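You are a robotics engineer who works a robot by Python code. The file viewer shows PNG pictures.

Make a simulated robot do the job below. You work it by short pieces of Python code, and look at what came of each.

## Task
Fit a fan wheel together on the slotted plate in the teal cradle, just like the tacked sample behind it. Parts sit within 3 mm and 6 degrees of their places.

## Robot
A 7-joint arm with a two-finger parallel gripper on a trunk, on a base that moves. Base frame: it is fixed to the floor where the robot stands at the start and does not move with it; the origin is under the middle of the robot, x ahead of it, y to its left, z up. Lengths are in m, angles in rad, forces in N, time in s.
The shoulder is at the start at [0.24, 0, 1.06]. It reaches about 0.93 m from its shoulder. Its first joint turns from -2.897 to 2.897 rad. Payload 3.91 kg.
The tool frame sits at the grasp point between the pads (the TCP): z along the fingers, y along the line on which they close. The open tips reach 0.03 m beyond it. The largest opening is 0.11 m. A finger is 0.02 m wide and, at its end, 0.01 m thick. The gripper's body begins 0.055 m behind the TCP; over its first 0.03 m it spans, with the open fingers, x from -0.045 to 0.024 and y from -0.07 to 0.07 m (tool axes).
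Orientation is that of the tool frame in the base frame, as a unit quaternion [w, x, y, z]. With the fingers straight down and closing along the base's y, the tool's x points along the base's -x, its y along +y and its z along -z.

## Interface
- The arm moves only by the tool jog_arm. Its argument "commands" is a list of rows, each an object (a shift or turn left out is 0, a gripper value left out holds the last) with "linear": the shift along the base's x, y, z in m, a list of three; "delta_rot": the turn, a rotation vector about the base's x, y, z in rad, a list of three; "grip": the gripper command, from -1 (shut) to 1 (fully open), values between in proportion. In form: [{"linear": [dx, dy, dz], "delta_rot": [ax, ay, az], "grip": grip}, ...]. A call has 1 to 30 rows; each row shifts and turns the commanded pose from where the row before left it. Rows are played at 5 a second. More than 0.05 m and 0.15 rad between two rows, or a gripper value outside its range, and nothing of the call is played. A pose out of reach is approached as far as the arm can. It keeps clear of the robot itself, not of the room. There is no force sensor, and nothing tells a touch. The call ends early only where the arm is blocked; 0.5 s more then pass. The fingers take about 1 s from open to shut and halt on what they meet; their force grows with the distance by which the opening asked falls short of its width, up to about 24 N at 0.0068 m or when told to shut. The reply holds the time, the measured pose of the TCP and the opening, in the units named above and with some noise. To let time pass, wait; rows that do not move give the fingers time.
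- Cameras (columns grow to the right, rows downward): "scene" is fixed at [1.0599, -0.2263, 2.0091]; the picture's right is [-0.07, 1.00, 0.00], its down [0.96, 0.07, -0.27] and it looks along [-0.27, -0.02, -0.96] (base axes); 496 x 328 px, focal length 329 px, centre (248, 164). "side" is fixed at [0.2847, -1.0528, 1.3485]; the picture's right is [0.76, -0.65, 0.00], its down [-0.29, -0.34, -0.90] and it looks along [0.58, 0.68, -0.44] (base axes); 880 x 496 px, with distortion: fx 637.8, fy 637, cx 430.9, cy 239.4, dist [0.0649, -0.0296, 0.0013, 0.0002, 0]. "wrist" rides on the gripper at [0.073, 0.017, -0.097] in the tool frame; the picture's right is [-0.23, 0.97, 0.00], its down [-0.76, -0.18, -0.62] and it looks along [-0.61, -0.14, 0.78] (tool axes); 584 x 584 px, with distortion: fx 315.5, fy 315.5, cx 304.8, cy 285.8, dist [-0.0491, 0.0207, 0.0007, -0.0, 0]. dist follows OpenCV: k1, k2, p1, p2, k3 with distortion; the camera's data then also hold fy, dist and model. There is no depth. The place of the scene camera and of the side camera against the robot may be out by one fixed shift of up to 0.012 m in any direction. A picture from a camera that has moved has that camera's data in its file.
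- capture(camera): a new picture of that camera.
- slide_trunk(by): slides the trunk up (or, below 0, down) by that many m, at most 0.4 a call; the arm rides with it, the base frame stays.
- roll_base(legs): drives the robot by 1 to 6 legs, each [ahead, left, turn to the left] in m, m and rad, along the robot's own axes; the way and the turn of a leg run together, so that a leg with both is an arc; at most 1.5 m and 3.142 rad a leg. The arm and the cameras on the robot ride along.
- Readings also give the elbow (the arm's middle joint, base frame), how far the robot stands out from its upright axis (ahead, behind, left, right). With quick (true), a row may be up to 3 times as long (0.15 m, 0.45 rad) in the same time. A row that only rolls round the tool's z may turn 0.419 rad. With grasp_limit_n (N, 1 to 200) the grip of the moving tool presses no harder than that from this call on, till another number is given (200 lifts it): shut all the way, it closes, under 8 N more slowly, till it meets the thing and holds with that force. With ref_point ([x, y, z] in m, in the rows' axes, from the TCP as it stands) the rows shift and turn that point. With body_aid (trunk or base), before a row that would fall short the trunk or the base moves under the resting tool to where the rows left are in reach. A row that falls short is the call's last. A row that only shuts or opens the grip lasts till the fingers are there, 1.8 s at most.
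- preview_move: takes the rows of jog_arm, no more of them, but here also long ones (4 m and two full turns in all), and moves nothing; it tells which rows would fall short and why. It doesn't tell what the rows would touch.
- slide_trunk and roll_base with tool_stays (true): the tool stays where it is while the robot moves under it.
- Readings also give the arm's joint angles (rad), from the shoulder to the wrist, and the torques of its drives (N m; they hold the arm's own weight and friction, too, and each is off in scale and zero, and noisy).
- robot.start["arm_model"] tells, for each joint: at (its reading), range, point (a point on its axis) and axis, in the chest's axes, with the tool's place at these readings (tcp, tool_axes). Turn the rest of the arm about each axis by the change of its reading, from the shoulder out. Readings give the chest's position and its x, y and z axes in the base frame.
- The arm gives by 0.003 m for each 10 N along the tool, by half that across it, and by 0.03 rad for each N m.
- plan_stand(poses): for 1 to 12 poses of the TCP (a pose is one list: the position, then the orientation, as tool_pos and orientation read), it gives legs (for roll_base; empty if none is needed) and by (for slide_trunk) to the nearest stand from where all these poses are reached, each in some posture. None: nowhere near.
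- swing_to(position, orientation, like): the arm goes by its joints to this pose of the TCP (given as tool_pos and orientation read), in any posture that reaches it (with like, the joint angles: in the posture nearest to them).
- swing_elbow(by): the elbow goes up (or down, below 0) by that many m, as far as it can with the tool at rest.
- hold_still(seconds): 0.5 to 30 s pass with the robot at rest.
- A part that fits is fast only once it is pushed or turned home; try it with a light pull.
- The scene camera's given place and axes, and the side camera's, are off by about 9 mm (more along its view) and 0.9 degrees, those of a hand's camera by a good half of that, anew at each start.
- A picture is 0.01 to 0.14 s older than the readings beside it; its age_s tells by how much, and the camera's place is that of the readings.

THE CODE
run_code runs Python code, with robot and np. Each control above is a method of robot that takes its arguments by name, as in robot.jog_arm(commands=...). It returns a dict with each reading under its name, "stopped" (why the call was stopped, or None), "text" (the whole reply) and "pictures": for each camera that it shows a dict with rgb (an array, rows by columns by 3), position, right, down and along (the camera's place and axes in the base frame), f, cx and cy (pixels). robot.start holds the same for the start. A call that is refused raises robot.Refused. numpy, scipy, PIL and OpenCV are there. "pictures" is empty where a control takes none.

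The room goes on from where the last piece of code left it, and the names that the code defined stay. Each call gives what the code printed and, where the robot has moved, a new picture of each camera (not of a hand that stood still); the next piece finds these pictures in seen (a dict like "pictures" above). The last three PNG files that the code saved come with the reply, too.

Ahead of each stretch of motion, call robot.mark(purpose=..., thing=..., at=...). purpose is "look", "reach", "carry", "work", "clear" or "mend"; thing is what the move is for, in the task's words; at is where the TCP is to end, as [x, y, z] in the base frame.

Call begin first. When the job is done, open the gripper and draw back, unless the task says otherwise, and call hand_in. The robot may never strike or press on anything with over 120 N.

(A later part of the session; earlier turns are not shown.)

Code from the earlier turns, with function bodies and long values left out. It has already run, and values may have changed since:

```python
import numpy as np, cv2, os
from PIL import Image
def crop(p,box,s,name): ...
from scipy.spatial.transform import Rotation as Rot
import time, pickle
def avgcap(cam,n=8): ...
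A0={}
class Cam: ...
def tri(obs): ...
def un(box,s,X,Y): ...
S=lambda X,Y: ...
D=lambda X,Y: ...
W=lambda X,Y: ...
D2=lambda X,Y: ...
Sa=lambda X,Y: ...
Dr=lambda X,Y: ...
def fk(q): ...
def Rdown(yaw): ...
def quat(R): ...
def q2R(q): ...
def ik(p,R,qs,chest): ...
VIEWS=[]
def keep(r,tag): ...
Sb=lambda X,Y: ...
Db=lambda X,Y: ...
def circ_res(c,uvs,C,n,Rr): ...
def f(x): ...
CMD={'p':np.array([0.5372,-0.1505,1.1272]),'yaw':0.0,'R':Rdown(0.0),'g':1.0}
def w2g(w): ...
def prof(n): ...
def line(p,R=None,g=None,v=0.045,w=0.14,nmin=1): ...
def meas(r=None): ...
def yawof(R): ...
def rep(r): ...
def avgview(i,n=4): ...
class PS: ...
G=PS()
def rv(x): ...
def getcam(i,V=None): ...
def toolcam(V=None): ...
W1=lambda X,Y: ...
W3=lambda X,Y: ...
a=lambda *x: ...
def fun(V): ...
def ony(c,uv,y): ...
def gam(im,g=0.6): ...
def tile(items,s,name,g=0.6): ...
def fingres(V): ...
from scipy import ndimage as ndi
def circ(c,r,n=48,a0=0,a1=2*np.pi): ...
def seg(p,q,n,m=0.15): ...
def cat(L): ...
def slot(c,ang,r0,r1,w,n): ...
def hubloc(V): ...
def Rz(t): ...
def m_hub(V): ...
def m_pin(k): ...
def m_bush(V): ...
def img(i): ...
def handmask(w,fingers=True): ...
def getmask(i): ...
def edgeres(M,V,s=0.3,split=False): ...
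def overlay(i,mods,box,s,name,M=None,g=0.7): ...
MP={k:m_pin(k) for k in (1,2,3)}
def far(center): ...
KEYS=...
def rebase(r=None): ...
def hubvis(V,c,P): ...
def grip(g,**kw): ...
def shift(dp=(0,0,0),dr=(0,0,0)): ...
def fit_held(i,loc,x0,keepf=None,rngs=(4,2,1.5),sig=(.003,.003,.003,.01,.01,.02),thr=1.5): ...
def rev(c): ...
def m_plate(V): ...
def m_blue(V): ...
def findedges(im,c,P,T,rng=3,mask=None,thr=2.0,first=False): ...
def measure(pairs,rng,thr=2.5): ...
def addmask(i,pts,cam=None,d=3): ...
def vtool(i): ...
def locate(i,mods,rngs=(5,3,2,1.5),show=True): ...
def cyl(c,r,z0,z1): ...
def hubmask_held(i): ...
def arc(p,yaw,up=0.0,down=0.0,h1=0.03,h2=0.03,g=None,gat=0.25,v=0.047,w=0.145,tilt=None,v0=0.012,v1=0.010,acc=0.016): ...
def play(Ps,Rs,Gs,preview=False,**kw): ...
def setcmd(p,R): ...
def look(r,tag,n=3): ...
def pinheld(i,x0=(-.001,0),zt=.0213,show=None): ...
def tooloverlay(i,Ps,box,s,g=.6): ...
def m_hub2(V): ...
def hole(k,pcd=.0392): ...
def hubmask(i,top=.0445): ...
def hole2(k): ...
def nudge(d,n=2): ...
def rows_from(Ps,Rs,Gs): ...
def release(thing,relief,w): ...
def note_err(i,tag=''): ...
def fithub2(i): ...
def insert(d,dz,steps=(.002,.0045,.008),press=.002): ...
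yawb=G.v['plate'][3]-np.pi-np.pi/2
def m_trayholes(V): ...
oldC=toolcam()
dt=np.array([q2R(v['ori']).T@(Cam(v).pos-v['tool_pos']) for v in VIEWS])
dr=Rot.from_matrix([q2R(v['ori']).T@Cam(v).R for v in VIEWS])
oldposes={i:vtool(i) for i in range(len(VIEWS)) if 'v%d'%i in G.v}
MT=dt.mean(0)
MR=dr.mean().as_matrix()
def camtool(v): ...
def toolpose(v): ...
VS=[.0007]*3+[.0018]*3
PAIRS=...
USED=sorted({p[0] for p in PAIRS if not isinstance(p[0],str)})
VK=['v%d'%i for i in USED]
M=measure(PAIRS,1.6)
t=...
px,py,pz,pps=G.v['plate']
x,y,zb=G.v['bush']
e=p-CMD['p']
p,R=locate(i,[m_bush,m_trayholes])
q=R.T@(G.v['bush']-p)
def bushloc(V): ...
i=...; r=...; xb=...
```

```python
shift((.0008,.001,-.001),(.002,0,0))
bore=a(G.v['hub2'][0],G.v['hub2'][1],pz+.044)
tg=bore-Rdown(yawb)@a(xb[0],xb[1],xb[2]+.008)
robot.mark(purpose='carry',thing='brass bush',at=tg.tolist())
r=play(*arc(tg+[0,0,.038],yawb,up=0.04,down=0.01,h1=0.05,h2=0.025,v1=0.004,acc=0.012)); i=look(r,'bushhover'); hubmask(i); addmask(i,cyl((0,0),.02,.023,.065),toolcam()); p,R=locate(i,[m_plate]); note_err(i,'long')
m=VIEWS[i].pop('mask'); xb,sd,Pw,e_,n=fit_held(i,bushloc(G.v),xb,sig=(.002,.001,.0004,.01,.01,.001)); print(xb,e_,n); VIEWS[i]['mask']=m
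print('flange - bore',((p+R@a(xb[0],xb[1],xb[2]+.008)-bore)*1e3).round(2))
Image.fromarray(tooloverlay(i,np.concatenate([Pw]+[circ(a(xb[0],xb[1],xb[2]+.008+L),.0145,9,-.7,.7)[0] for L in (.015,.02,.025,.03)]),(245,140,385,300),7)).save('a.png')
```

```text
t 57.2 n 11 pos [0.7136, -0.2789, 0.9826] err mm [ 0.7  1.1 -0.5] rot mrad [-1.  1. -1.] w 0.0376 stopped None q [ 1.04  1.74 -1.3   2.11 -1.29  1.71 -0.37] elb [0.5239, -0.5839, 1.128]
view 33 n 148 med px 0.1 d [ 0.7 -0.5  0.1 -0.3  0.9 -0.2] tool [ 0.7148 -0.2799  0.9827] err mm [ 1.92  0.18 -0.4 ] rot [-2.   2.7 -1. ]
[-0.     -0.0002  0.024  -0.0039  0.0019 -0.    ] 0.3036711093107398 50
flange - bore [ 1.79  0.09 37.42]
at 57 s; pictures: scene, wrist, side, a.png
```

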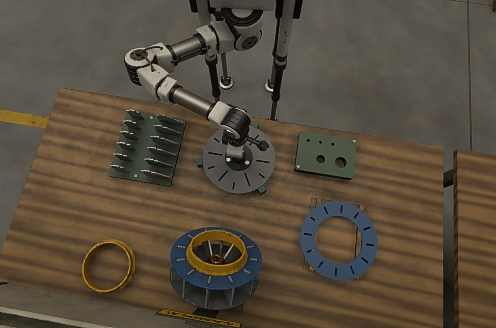

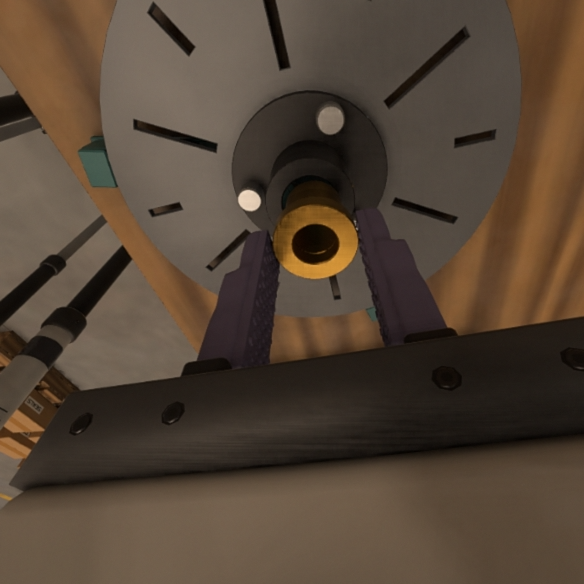

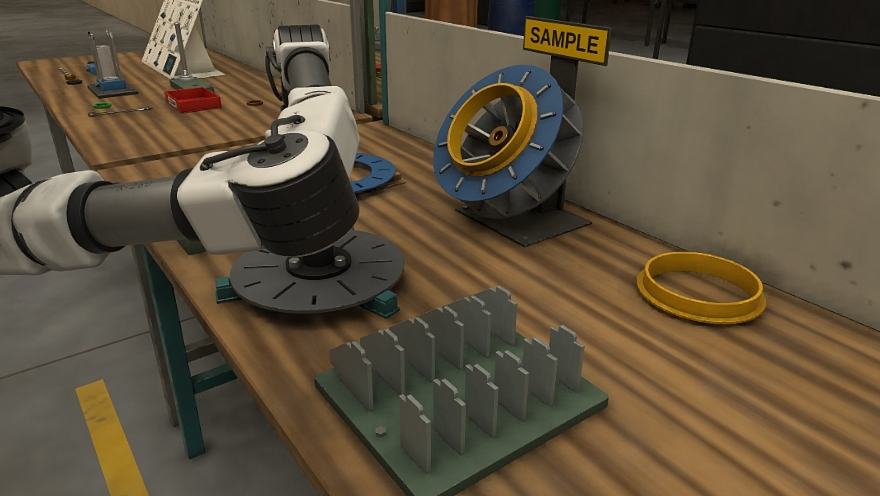

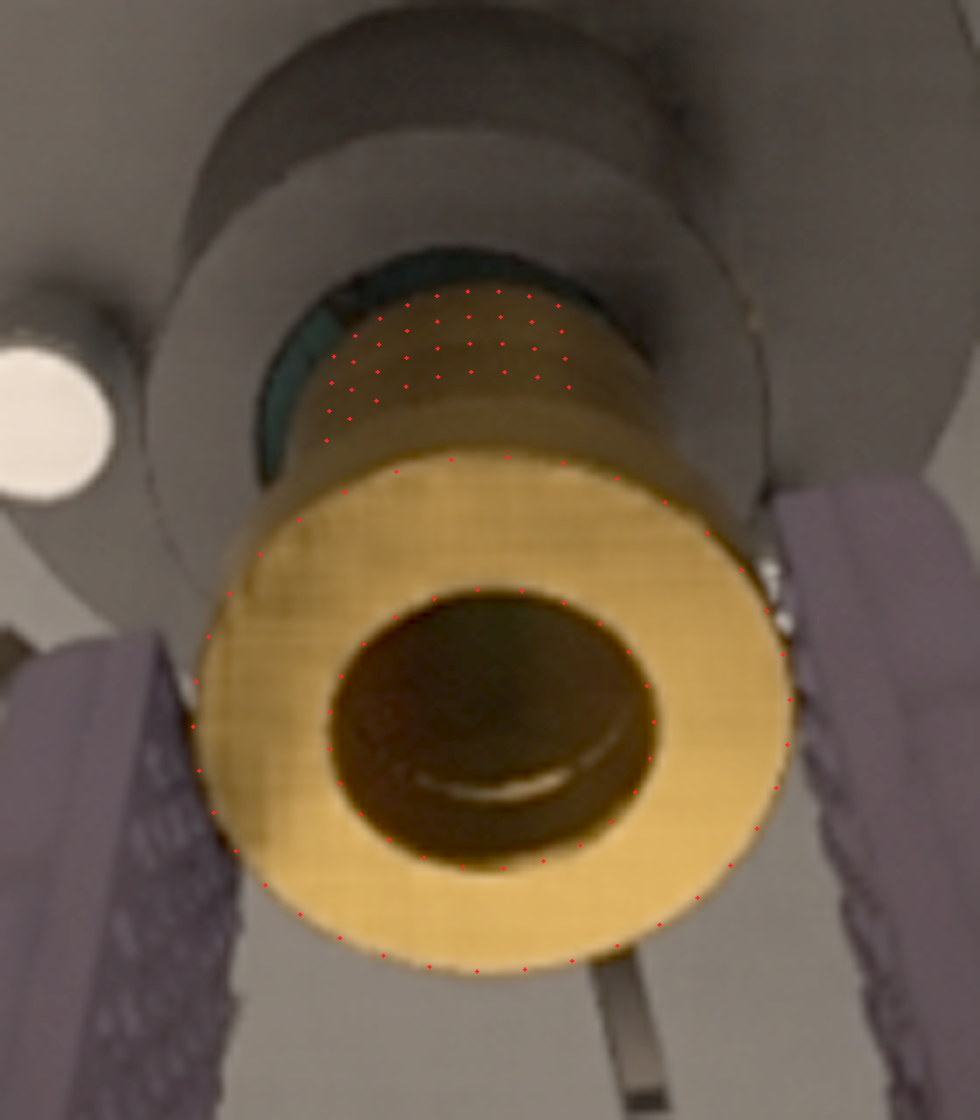

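```python
def bushtip(p,R): return p+R@a(xb[0],xb[1],xb[2]+.038)-bore
e=bushtip(p,R); p_=p
r=play(*nudge([-e[0]*.8,-e[1]*.8,.003-e[2]],2)); i=look(r,'bushhover2'); hubmask(i); addmask(i,cyl((0,0),.02,.023,.065),toolcam()); p,R=locate(i,[m_plate]); note_err(i,'nudge')
e=bushtip(p,R); print('moved',((p-p_)*1e3).round(2),'tip - bore',(e*1e3).round(2))
crop(VIEWS[i],(245,140,385,300),7,'a.png')
```

```text
t 58.0 n 2 pos [0.7119, -0.2787, 0.9794] err mm [0.4 1.4 0.8] rot mrad [-1.  1. -1.] w 0.0376 stopped None q [ 1.04  1.73 -1.31  2.12 -1.29  1.71 -0.36] elb [0.5237, -0.5826, 1.1263]
view 34 n 148 med px 0.12 d [-0.2 -0.3  0.3 -0.3  1.3  0.9] tool [ 0.7127 -0.2789  0.9793] err mm [1.16 1.13 0.63] rot [-1.7  2.4 -0.6]
moved [-2.12  0.93 -3.4 ] tip - bore [-0.4   0.97  4.03]
at 58 s; pictures: scene, wrist, side, a.png
```

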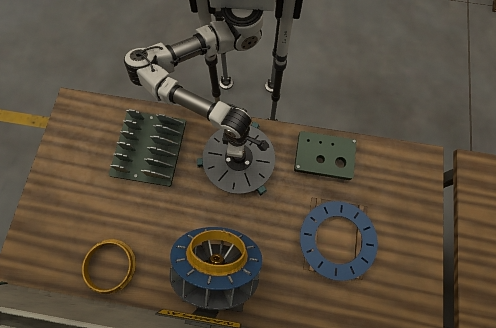

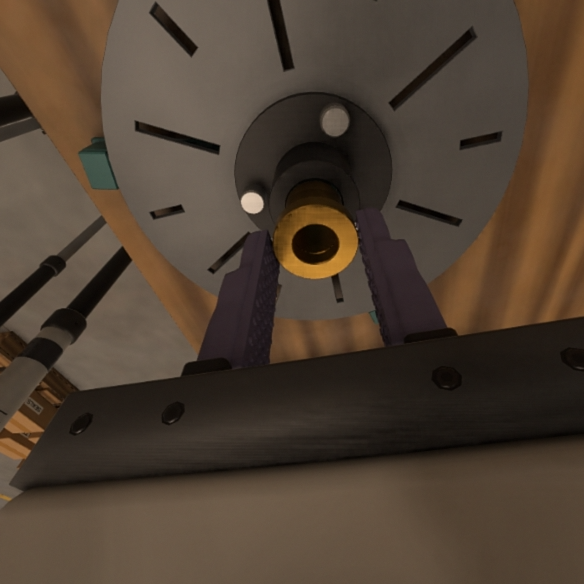

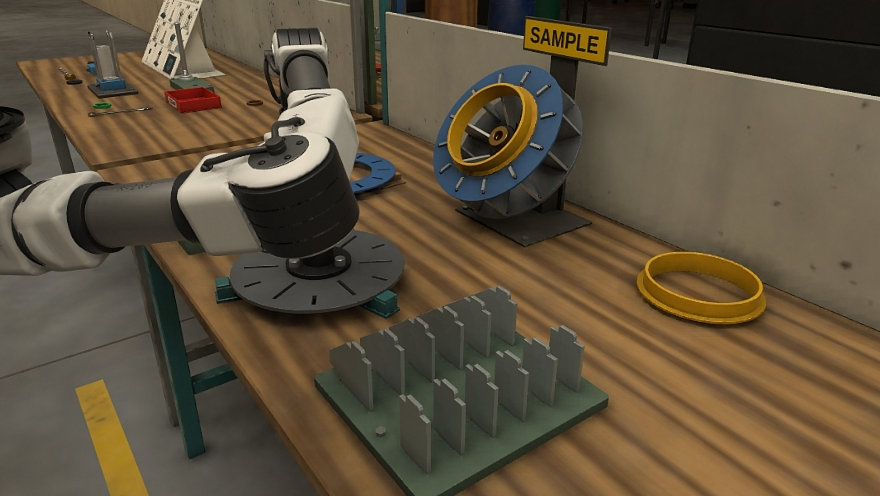

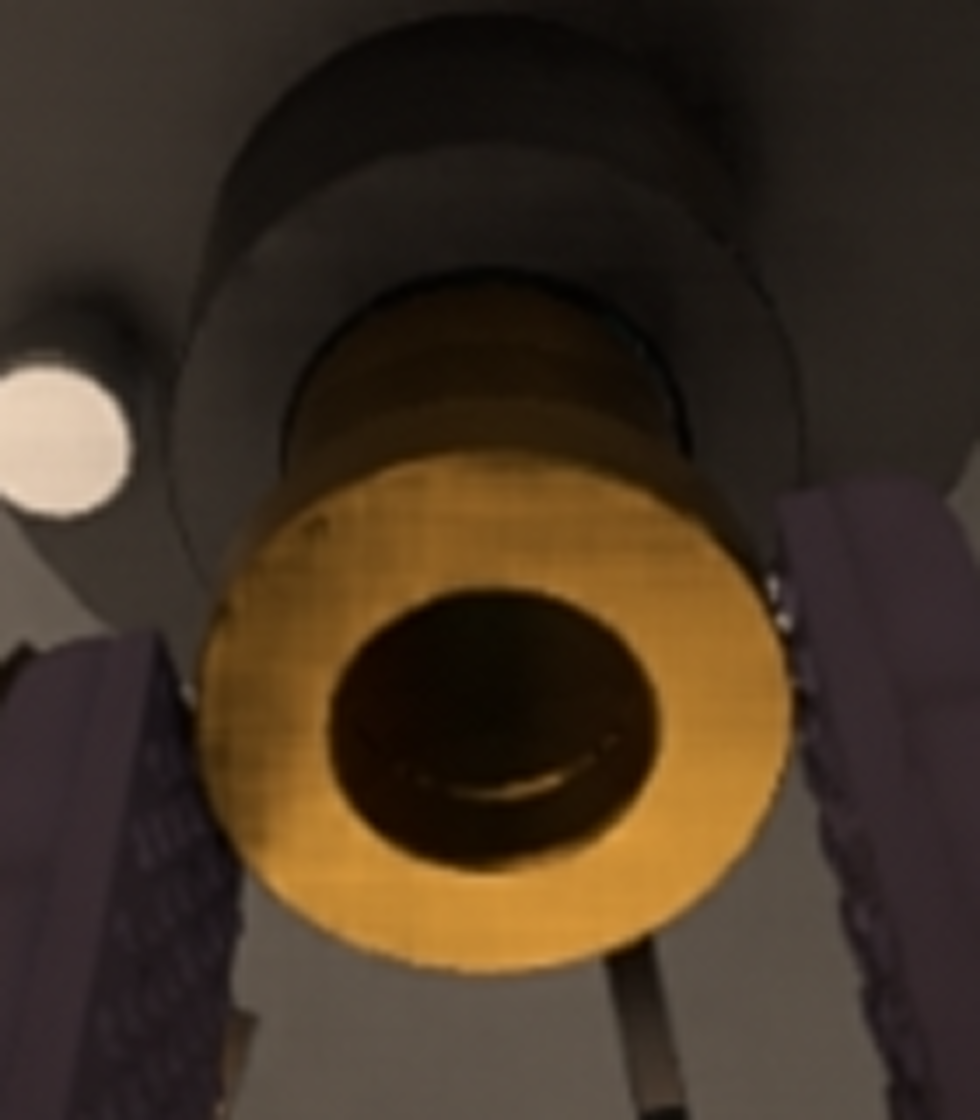

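```python
p_=p; A=CMD['p'].copy(); d=-.8*a(e[0],e[1],0)
r=play([A+d+a(0,0,z) for z in (-.0015,-.004,-.007,-.010)],[CMD['R']]*4,[-1]*4); i=look(r,'bushenter',2); hubmask(i); addmask(i,cyl((0,0),.02,.023,.065),toolcam()); p,R=locate(i,[m_plate])
e=bushtip(p,R); print('moved',((p-p_)*1e3).round(2),'tip - bore',(e*1e3).round(2),r['joint torques'])
m=VIEWS[i].pop('mask'); xb2=fit_held(i,bushloc(G.v),xb,sig=(.002,.001,.0004,.03,.03,.001))[0]; VIEWS[i]['mask']=m; print(xb2)
if e[2]<-.0035 and abs(xb2[0]-xb[0])<.0005:
    r=play(*insert(-.5*e,-.030-e[2],steps=())); i=look(r,'bushin',2); hubmask(i); addmask(i,cyl((0,0),.02,.023,.065),toolcam()); p,R=locate(i,[m_plate])
    print('flange - boss top',((p+R@a(xb[0],xb[1],xb[2]+.008)-bore)*1e3).round(2),r['joint torques'])
crop(VIEWS[i],(245,140,385,300),7,'a.png')
```

```text
t 59.1 n 4 pos [0.7113, -0.2807, 0.9685] err mm [-0.5  0.1 -0.1] rot mrad [-3.  0. -1.] w 0.0376 stopped None q [ 1.05  1.72 -1.33  2.13 -1.32  1.69 -0.36] elb [0.525, -0.587, 1.1227]
view 35 n 147 med px 0.13 d [-0.2  0.2 -0.2  0.5  0.2 -0.2] tool [ 0.712  -0.2798  0.9681] err mm [ 0.14  1.07 -0.54] rot [-1.7  0.5 -0.9]
moved [ -0.71  -0.84 -11.17] tip - bore [-0.99  0.14 -7.15] [-0.29, 12.78, 12.87, -2.12, -0.03, 0.0, -0.14]
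[-0.     -0.0001  0.024  -0.0054 -0.0006 -0.    ]
t 60.3 n 5 pos [0.7119, -0.2808, 0.946] err mm [-0.4  0.1  2.2] rot mrad [ 0.  3. -1.] w 0.0376 stopped None q [ 1.05  1.69 -1.38  2.15 -1.36  1.66 -0.36] elb [0.5254, -0.5878, 1.1086]
view 36 n 146 med px 0.14 d [ 0.5  0.2  0.4  0.1 -0.7 -0.3] tool [ 0.7125 -0.2808  0.9464] err mm [0.13 0.07 2.62] rot [ 0.   1.7 -0.8]
flange - boss top [-0.52 -0.82  1.16] [-0.3, 10.87, 8.78, -1.09, -0.08, -0.03, -0.14]
at 60 s; pictures: scene, wrist, side, a.png
```

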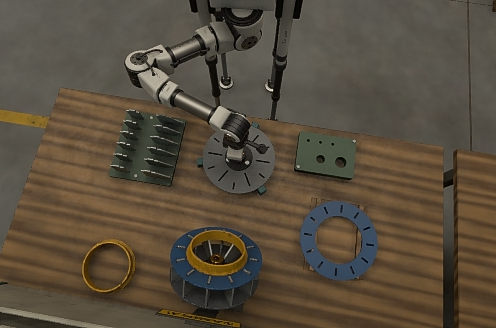

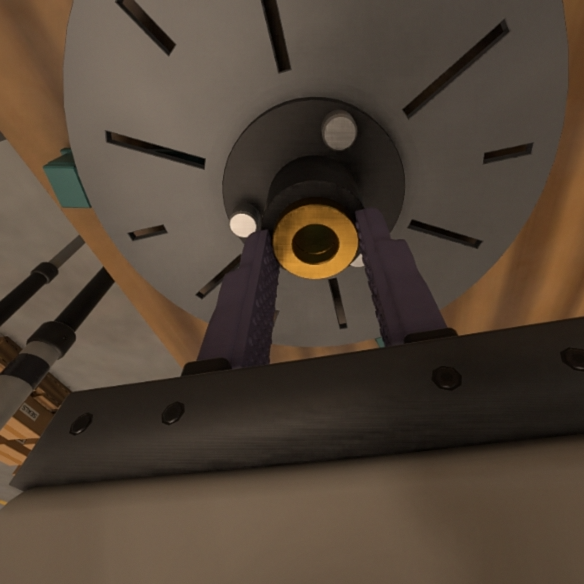

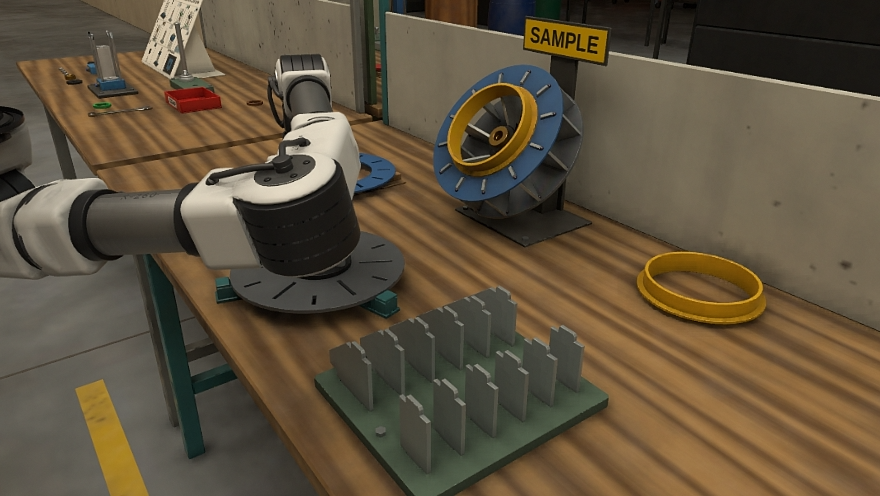

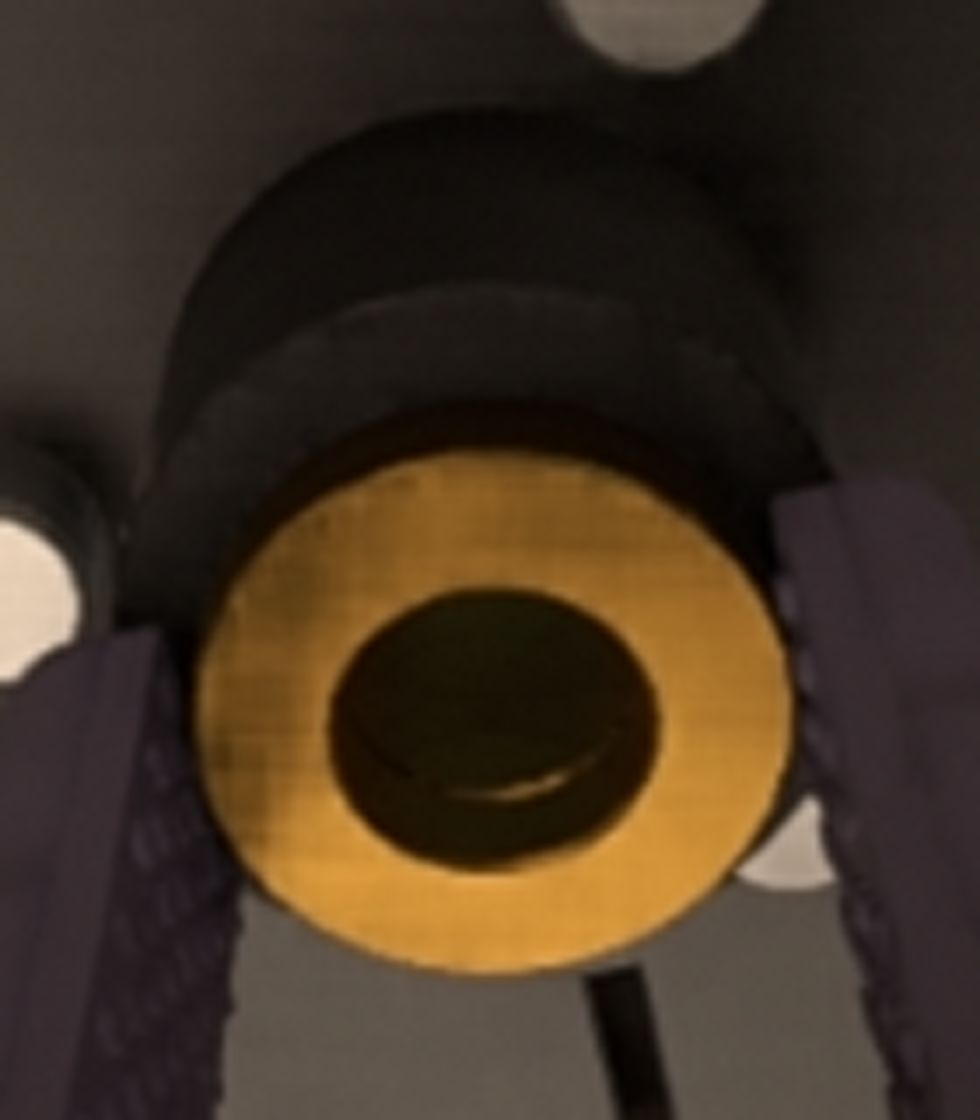

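```python
crop(A0['side'],(385,375,480,485),12,'a.png')
crop(A0['side'],(322,325,417,420),12,'b.png')
crop(VIEWS[1],(0,205,140,395),7,'c.png')
```

```text
at 60 s; pictures: a.png, b.png, c.png
```

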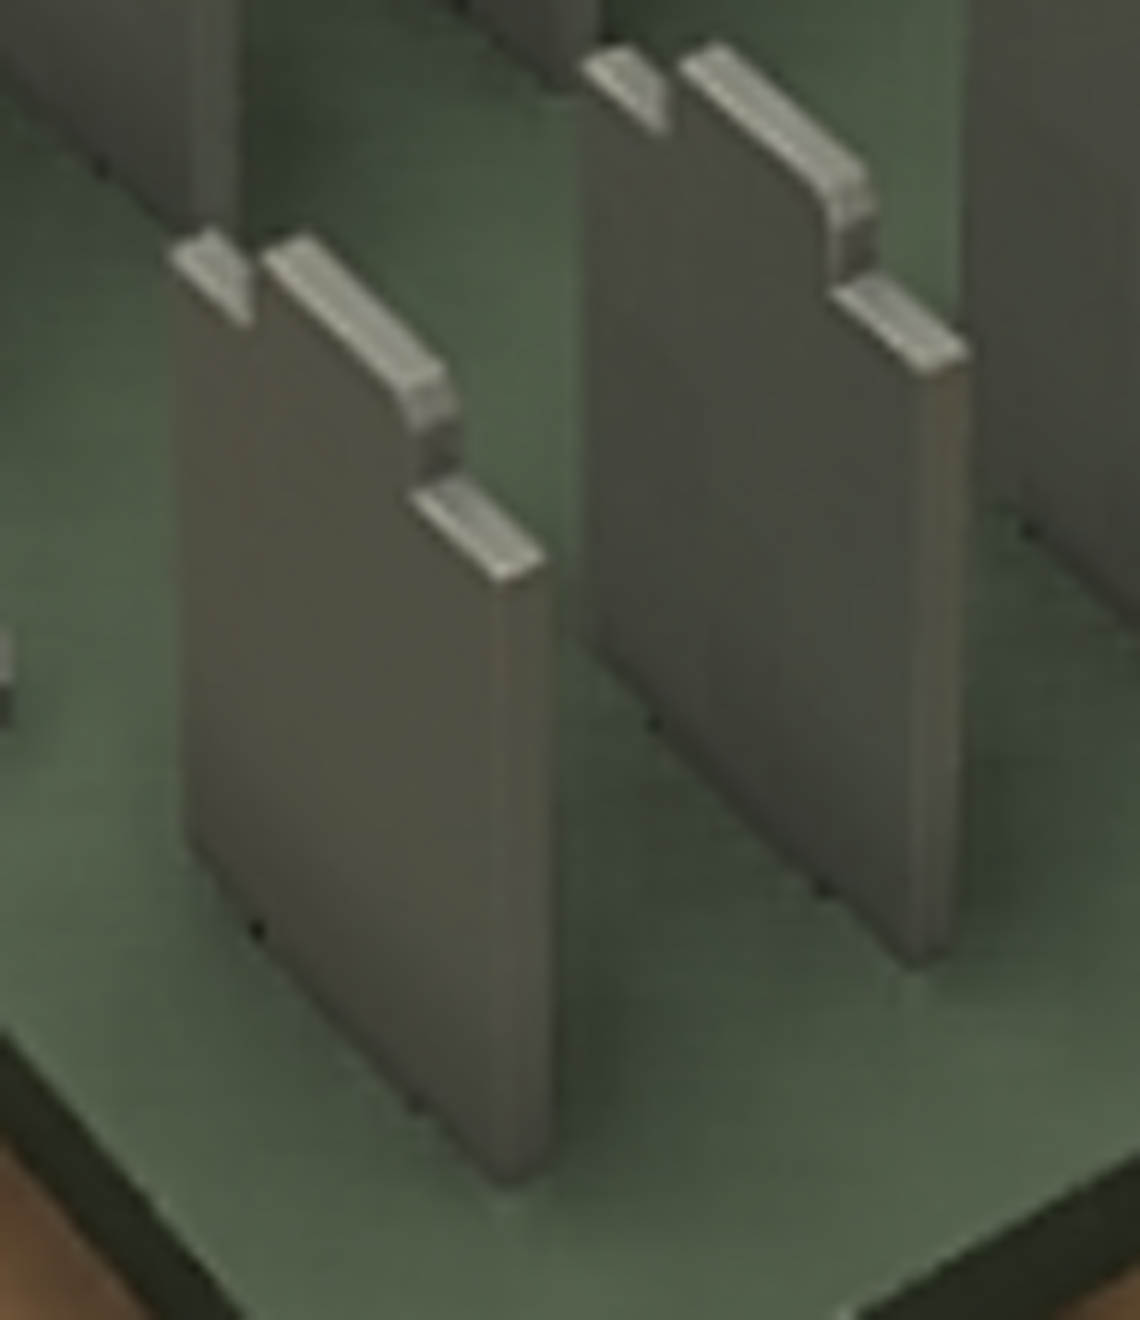

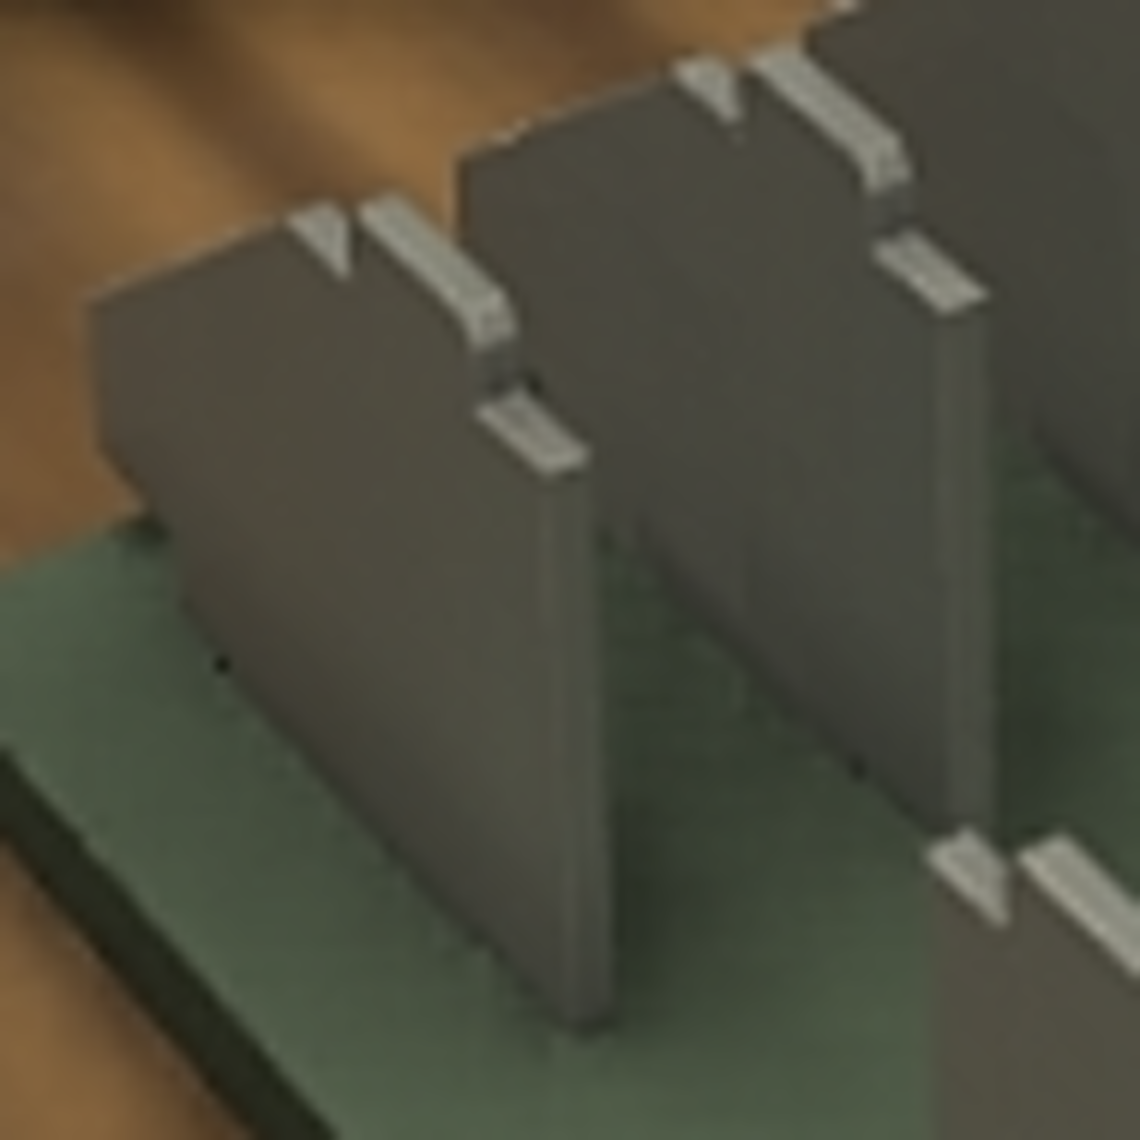

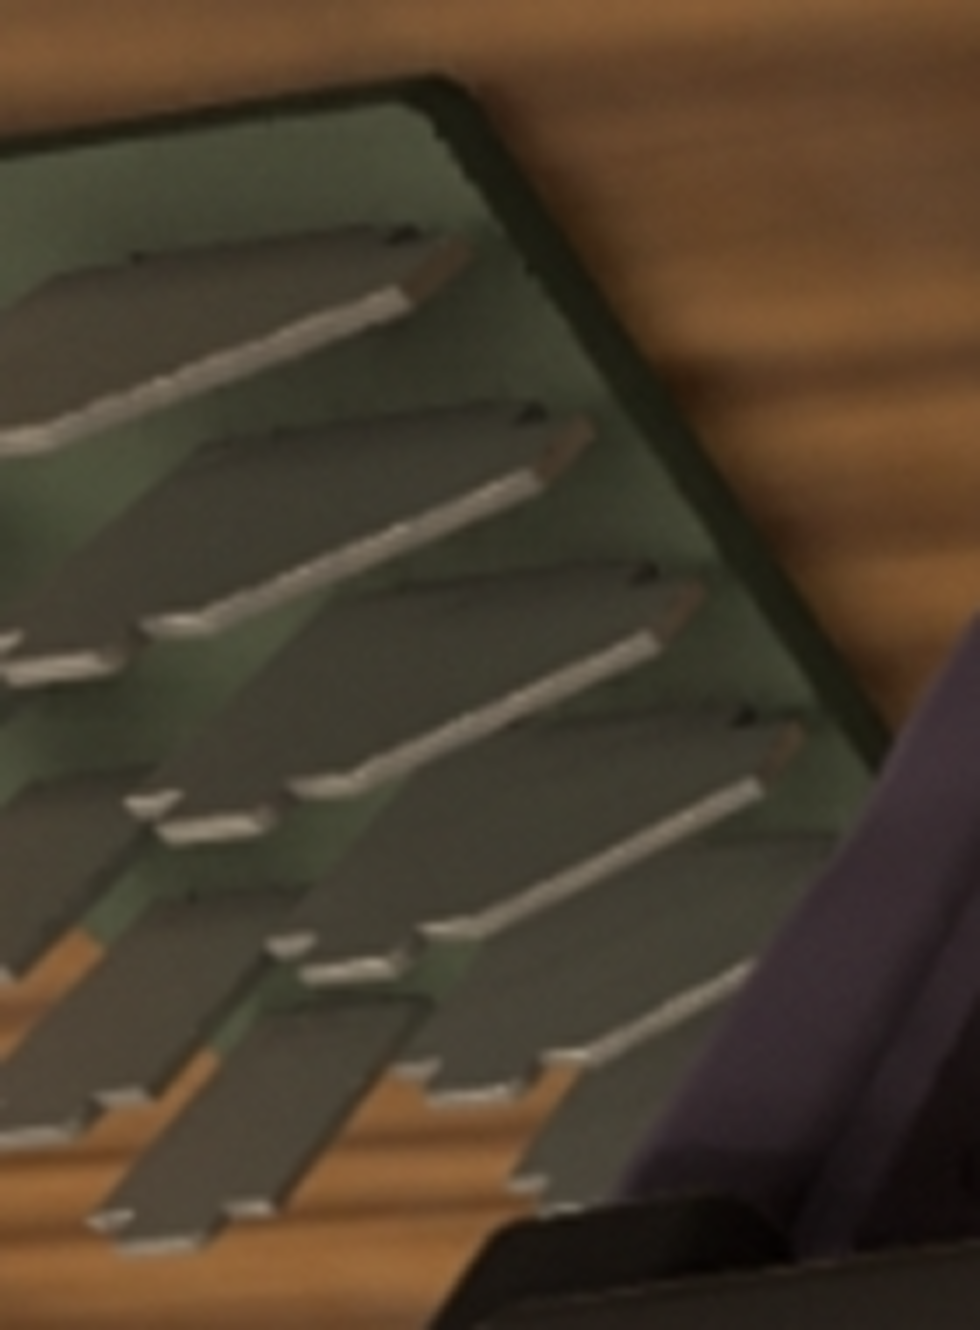

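```python
Cs,Cd,C1=getcam('scene'),getcam('side'),getcam(1)
Da=lambda X,Y:un((385,375),12,X,Y); Dl=lambda X,Y:un((322,325),12,X,Y); W1r=lambda X,Y:un((0,205),7,X,Y)
s1=tri([(Cs,Sa(286,83)),(Cd,Da(354,313))])[0]; s6=tri([(Cs,Sa(222,305)),(Cd,Dr(1315,273))])[0]
l1=tri([(Cs,Sa(405,102)),(Cd,Dl(432,253))])[0]; l6=tri([(Cs,Sa(345,325)),(Cd,Dr(995,77))])[0]
l2=tri([(C1,W1r(58,668)),(Cd,Dl(832,103))]); s6b=tri([(C1,W1r(160,1246)),(Cd,Dr(1315,273))])
print(s1,s6,l1,l6,l2,s6b)
ang=np.arctan2(*(l6-l1)[[1,0]]); print(ang,np.arctan2(*(s6-s1)[[1,0]]),np.linalg.norm(l6-l1)/5,np.linalg.norm(s6-s1)/5)
ex=a(np.cos(-.0912),np.sin(-.0912),0); ey=a(-ex[1],ex[0],0)
def onplane(uv,o):
    d=Cd.ray(uv); X=Cd.pos+d*((o-ex*.0025-Cd.pos)@ex)/(d@ex); return np.round([(X-o)@ey*1e3,(X[2]-o[2])*1e3],1)
print('short',[onplane(Da(*p),s1).tolist() for p in [(170,255),(250,330),(262,255),(400,392),(412,432),(410,492),(500,582),(505,1192),(188,845),(258,930),(415,1105)]])
print('long',[onplane(Dl(*p),l1).tolist() for p in [(288,220),(348,283),(358,212),(465,315),(476,350),(476,412),(548,477),(572,1038),(86,305),(98,455),(165,530),(180,600),(222,663),(480,935)]])
```

```text
[ 0.5828 -0.6749  0.9256] [ 0.7925 -0.6936  0.9257] [ 0.5929 -0.5656  0.9259] [ 0.8017 -0.5861  0.9253] (array([ 0.6336, -0.5693,  0.9257]), [array([0. , 0.3]), array([-0.2,  0.3])]) (array([ 0.7908, -0.6938,  0.9259]), [array([-0. ,  0.4]), array([-0.3,  0.5])])
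-0.09773864554861107 -0.08891572625110435 0.04195082321423144 0.042098852080064746
short [[25.9, -10.4], [13.7, -9.9], [11.7, -0.8], [-8.2, -0.9], [-9.9, -3.8], [-9.5, -10.2], [-22.1, -10.2], [-22.5, -73.9], [25.4, -74.2], [14.4, -75.1], [-9.4, -75.3]]
long [[26.9, -10.7], [15.4, -11.1], [12.5, -1.5], [-7.3, -1.3], [-9.1, -4.1], [-8.4, -11.3], [-21.4, -10.6], [-20.6, -74.9], [73.4, -47.7], [73.5, -66.1], [59.0, -66.5], [56.8, -73.7], [48.2, -76.1], [-3.5, -74.7]]
at 60 s; pictures: none, as the robot has not moved
```

```python
G.add('bladedim',[.0025,.024,.0100,.064,.074,.070,.027],[.0004,.001,.001,.002,.002,.002,.002])  # half thickness, half width, half tab top, shoulder, tab top, nose u, nose top
def bladeloc(V,long,vert=True):
    t,hw,tt,hs,ht,un_,hn=V['bladedim']; L=[]
    def rect(u0,z0,u1,z1,n,ends):
        A,B,C_,D_=a(u0,-t,z0),a(u1,-t,z1),a(u1,t,z1),a(u0,t,z0)
        L.extend([seg(B,A,n),seg(D_,C_,n)])
        if ends[0]: L.append(seg(A,D_,2,.3))
        if ends[1]: L.append(seg(C_,B,2,.3))
    rect(-tt,ht,tt,ht,5,(1,1)); rect(-hw,hs,-.013,hs,3,(1,0)); rect(.013,hs,hw,hs,3,(0,not long))
    if long: rect(hw,hs,un_,hn,10,(0,1))
    return cat(L)
def bladeR(x): return Rz(x[3]+np.pi)@rv([x[4],0,0])   # local x = inward
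def m_blade(name,long):
    def f(V):
        P,T=bladeloc(V,long); x=V[name]; R=bladeR(x); return P@R.T+x[:3],T@R.T
    f.__name__=name; return f
thr=-.0912-np.pi/2
RACK={}
for k in range(6):
    for nm_,o,long in (('L',a(.5926,-.5640,.8517),True),('S',a(.5826,-.6732,.8517),False)):
        n='%s%d'%(nm_,k); G.add(n,[*(o+ex*.042*k),thr,0],[.002,.002,.002,.02,.02]); RACK[n]=m_blade(n,long)
UG={'L':.008,'S':0.0}; HG=.057
def grasp_pose(n):
    x=G.v[n]; return x[:3]+bladeR(x)@a(UG[n[0]],0,HG)
release('brass bush',.002,.050)
g=grasp_pose('L0'); robot.mark(purpose='reach',thing='first long blade',at=g.tolist())
pl=arc(g+[0,0,.058],thr,up=0.012,down=0.008,h1=0.025,h2=0.03,g=w2g(.022),gat=.3); print(play(*pl,preview=True)['text'])
r=play(*pl); i=look(r,'aboveL0'); print(r['chest position'])
overlay(i,list(RACK.values()),(0,0,584,400),2.6,'a.png')
```

```text
t 61.2 n 2 pos [0.7104, -0.2816, 0.9458] err mm [-1.9 -0.7  0. ] rot mrad [0. 3. 0.] w 0.0504 stopped None q [ 1.06  1.7  -1.38  2.15 -1.36  1.66 -0.36] elb [0.522, -0.5867, 1.1095]
every row is in reach
t 63.4 n 9 pos [0.5934, -0.5543, 0.9691] err mm [0.1 1.7 2.4] rot mrad [0. 0. 1.] w 0.0216 stopped None q [ 1.87  1.7  -1.31  2.18 -1.32  1.7  -1.13] elb [0.2494, -0.6459, 1.1158]
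[0.2187, -0.2942, 1.0629]
at 63 s; pictures: scene, wrist, side, a.png
```

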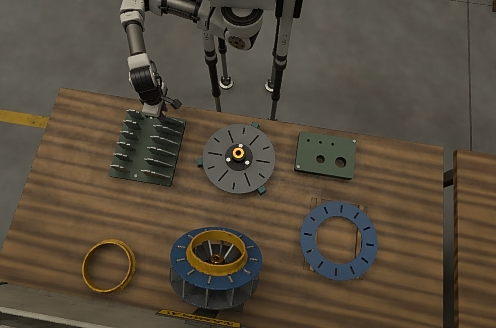

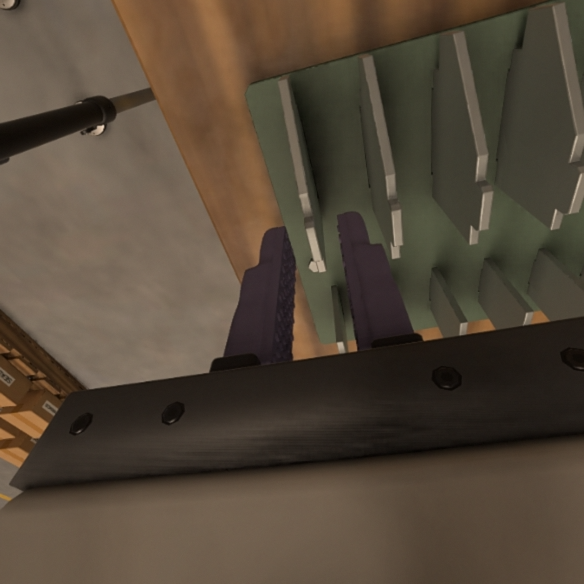

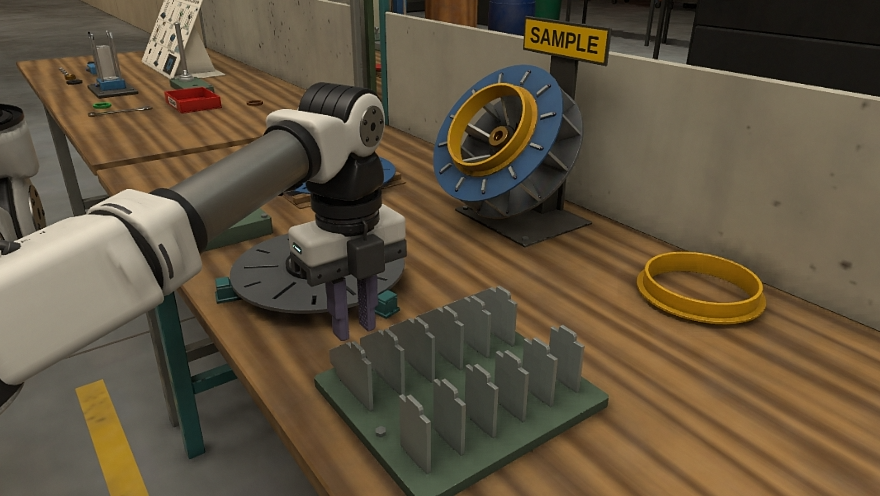

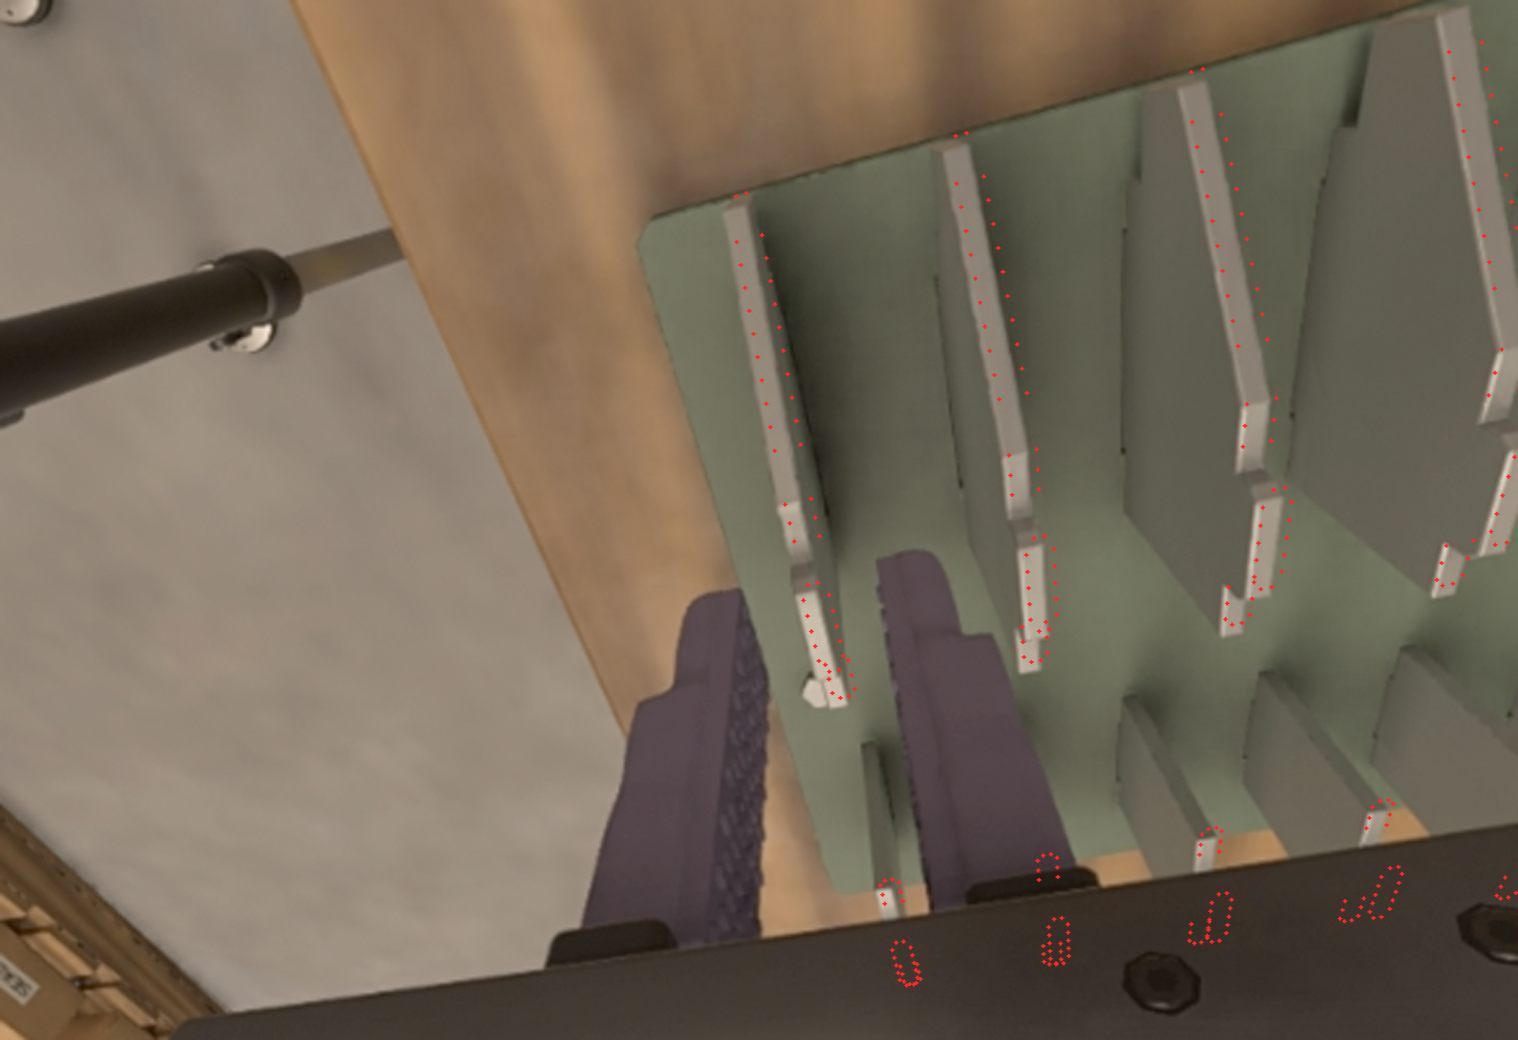

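```python
def findedges(im,c,P,T,rng=3,mask=None,thr=2.0,first=False,pol=0):
    uv=c.proj(P); t=c.proj(P+T*1e-4)-uv; t/=np.linalg.norm(t,axis=1)[:,None]+1e-12; n=np.stack([t[:,1],-t[:,0]],1)
    H,W_=im.shape[:2]; cam=(P-c.pos)@c.R
    ok=(cam[:,2]>0.02)&(np.hypot(cam[:,0],cam[:,1])<1.6*cam[:,2])&(uv[:,0]>rng+2)&(uv[:,0]<W_-rng-3)&(uv[:,1]>rng+2)&(uv[:,1]<H-rng-3)
    if mask is not None: ok[ok]&=mask[uv[ok,1].round().astype(int),uv[ok,0].round().astype(int)]==0
    s=np.arange(-np.ceil(rng)-1.5,np.ceil(rng)+1.51,0.25); idx=np.where(ok)[0]
    if not len(idx): return np.zeros(0,int),np.zeros((0,2)),np.zeros((0,2)),np.zeros(0)
    pts=uv[idx,None,None]+n[idx,None,None]*s[None,:,None,None]+t[idx,None,None]*np.array([-.7,0,.7])[None,None,:,None]
    pr=np.stack([ndi.map_coordinates(im[...,k],[pts[...,1],pts[...,0]],order=1,mode='nearest').mean(-1) for k in range(3)],-1)
    gv=ndi.gaussian_filter1d(pr,1.6,axis=1,order=1)*4
    g=np.linalg.norm(gv,axis=-1) if pol==0 else np.maximum(0,-pol*(gv@a(.3,.4,1.0)))
    oi=[];oq=[];og=[]
    for j,i in enumerate(idx):
        gg=g[j]; pk=np.where((gg[1:-1]>gg[:-2])&(gg[1:-1]>=gg[2:]))[0]+1; pk=pk[np.abs(s[pk])<=rng]
        if not len(pk): continue
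        k=pk[np.argmax(gg[pk]*np.exp(-.5*(s[pk]/rng)**2))]
        if first: k=pk[gg[pk]>=0.45*gg[k]][0]
        if gg[k]<thr: continue
        d=s[k]+.25*.5*(gg[k-1]-gg[k+1])/(gg[k-1]-2*gg[k]+gg[k+1])
        oi.append(i);oq.append(uv[i]+n[i]*d);og.append(gg[k])
    oi=np.array(oi,int)
    return oi,np.array(oq).reshape(-1,2),n[oi],np.array(og)
def measure(pairs,rng,thr=2.5):
    M=[]
    for pr in pairs:
        i,mod=pr[:2]
        P,T=mod(G.v); oi,q,n,g=findedges(img(i),getcam(i),P,T,rng,getmask(i),thr,getattr(mod,'first',False),getattr(mod,'pol',0))
        if len(pr)>2: k=pr[2](G.v,getcam(i),P)[oi]; oi,q,n=oi[k],q[k],n[k]
        M.append((i,mod,oi,q,n))
    return M
G.add('rack',[.5926,-.5640,.8517,-.0912,.042,-.1097,0],[.004,.004,.003,.01,.0005,.002,.001])
def rackpose(V,n):
    x,y,z,ps,pit,so,sx=V['rack']; e1=a(np.cos(ps),np.sin(ps),0); e2=a(-e1[1],e1[0],0)
    o=a(x,y,z)+e1*pit*int(n[1])+(e2*so+e1*sx if n[0]=='S' else 0); return np.r_[o,ps-np.pi/2,0]
def m_rack(n):
    def f(V):
        P,T=bladeloc(V,n[0]=='L'); x=rackpose(V,n); R=bladeR(x); return P@R.T+x[:3],T@R.T
    f.__name__=n; f.pol=1; return f
RACK={n:m_rack(n) for n in RACK}
iR=i; G.add('v%d'%i,np.zeros(6),VS)
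G.v['rack'][:2]+=[-.0018,-.002]
for rng in (5,3,2):
    M=measure([(iR,m) for m in RACK.values()],rng,5); G.solve(['rack'],lambda V:edgeres(M,V),fs=3)
print(G.v['rack'])
for rng in (2,1.5):
    M=measure([(j,m) for m in RACK.values() for j in (iR,'side','scene',1)],rng,5); G.solve(['rack','bladedim','v%d'%iR],lambda V:edgeres(M,V),fs=1.5)
print(G.v['rack'].round(5).tolist(),G.sd['rack']*1e3,G.v['bladedim']*1e3,G.v['v%d'%iR]*1e3)
overlay(iR,list(RACK.values()),(240,0,584,360),4,'a.png'); overlay('side',list(RACK.values()),(320,275,600,480),5,'b.png')
p,R=vtool(iR); print('err',(p-CMD['p'])*1e3)
```

```text
[ 0.5904 -0.5655  0.8512 -0.0955  0.0426 -0.1119  0.0003]
[0.59104, -0.56546, 0.85315, -0.09032, 0.04201, -0.10992, 0.00012] [0.0429 0.0768 1.0783 0.4609 0.0146 0.0859 0.0693] [ 2.3919 24.0041 10.2254 64.3071 73.3373 69.7285 27.9967] [ 0.3438 -0.1209  0.4273 -1.1473  2.048   1.7758]
err [1.3716 1.4967 2.356 ]
at 63 s; pictures: a.png, b.png
```

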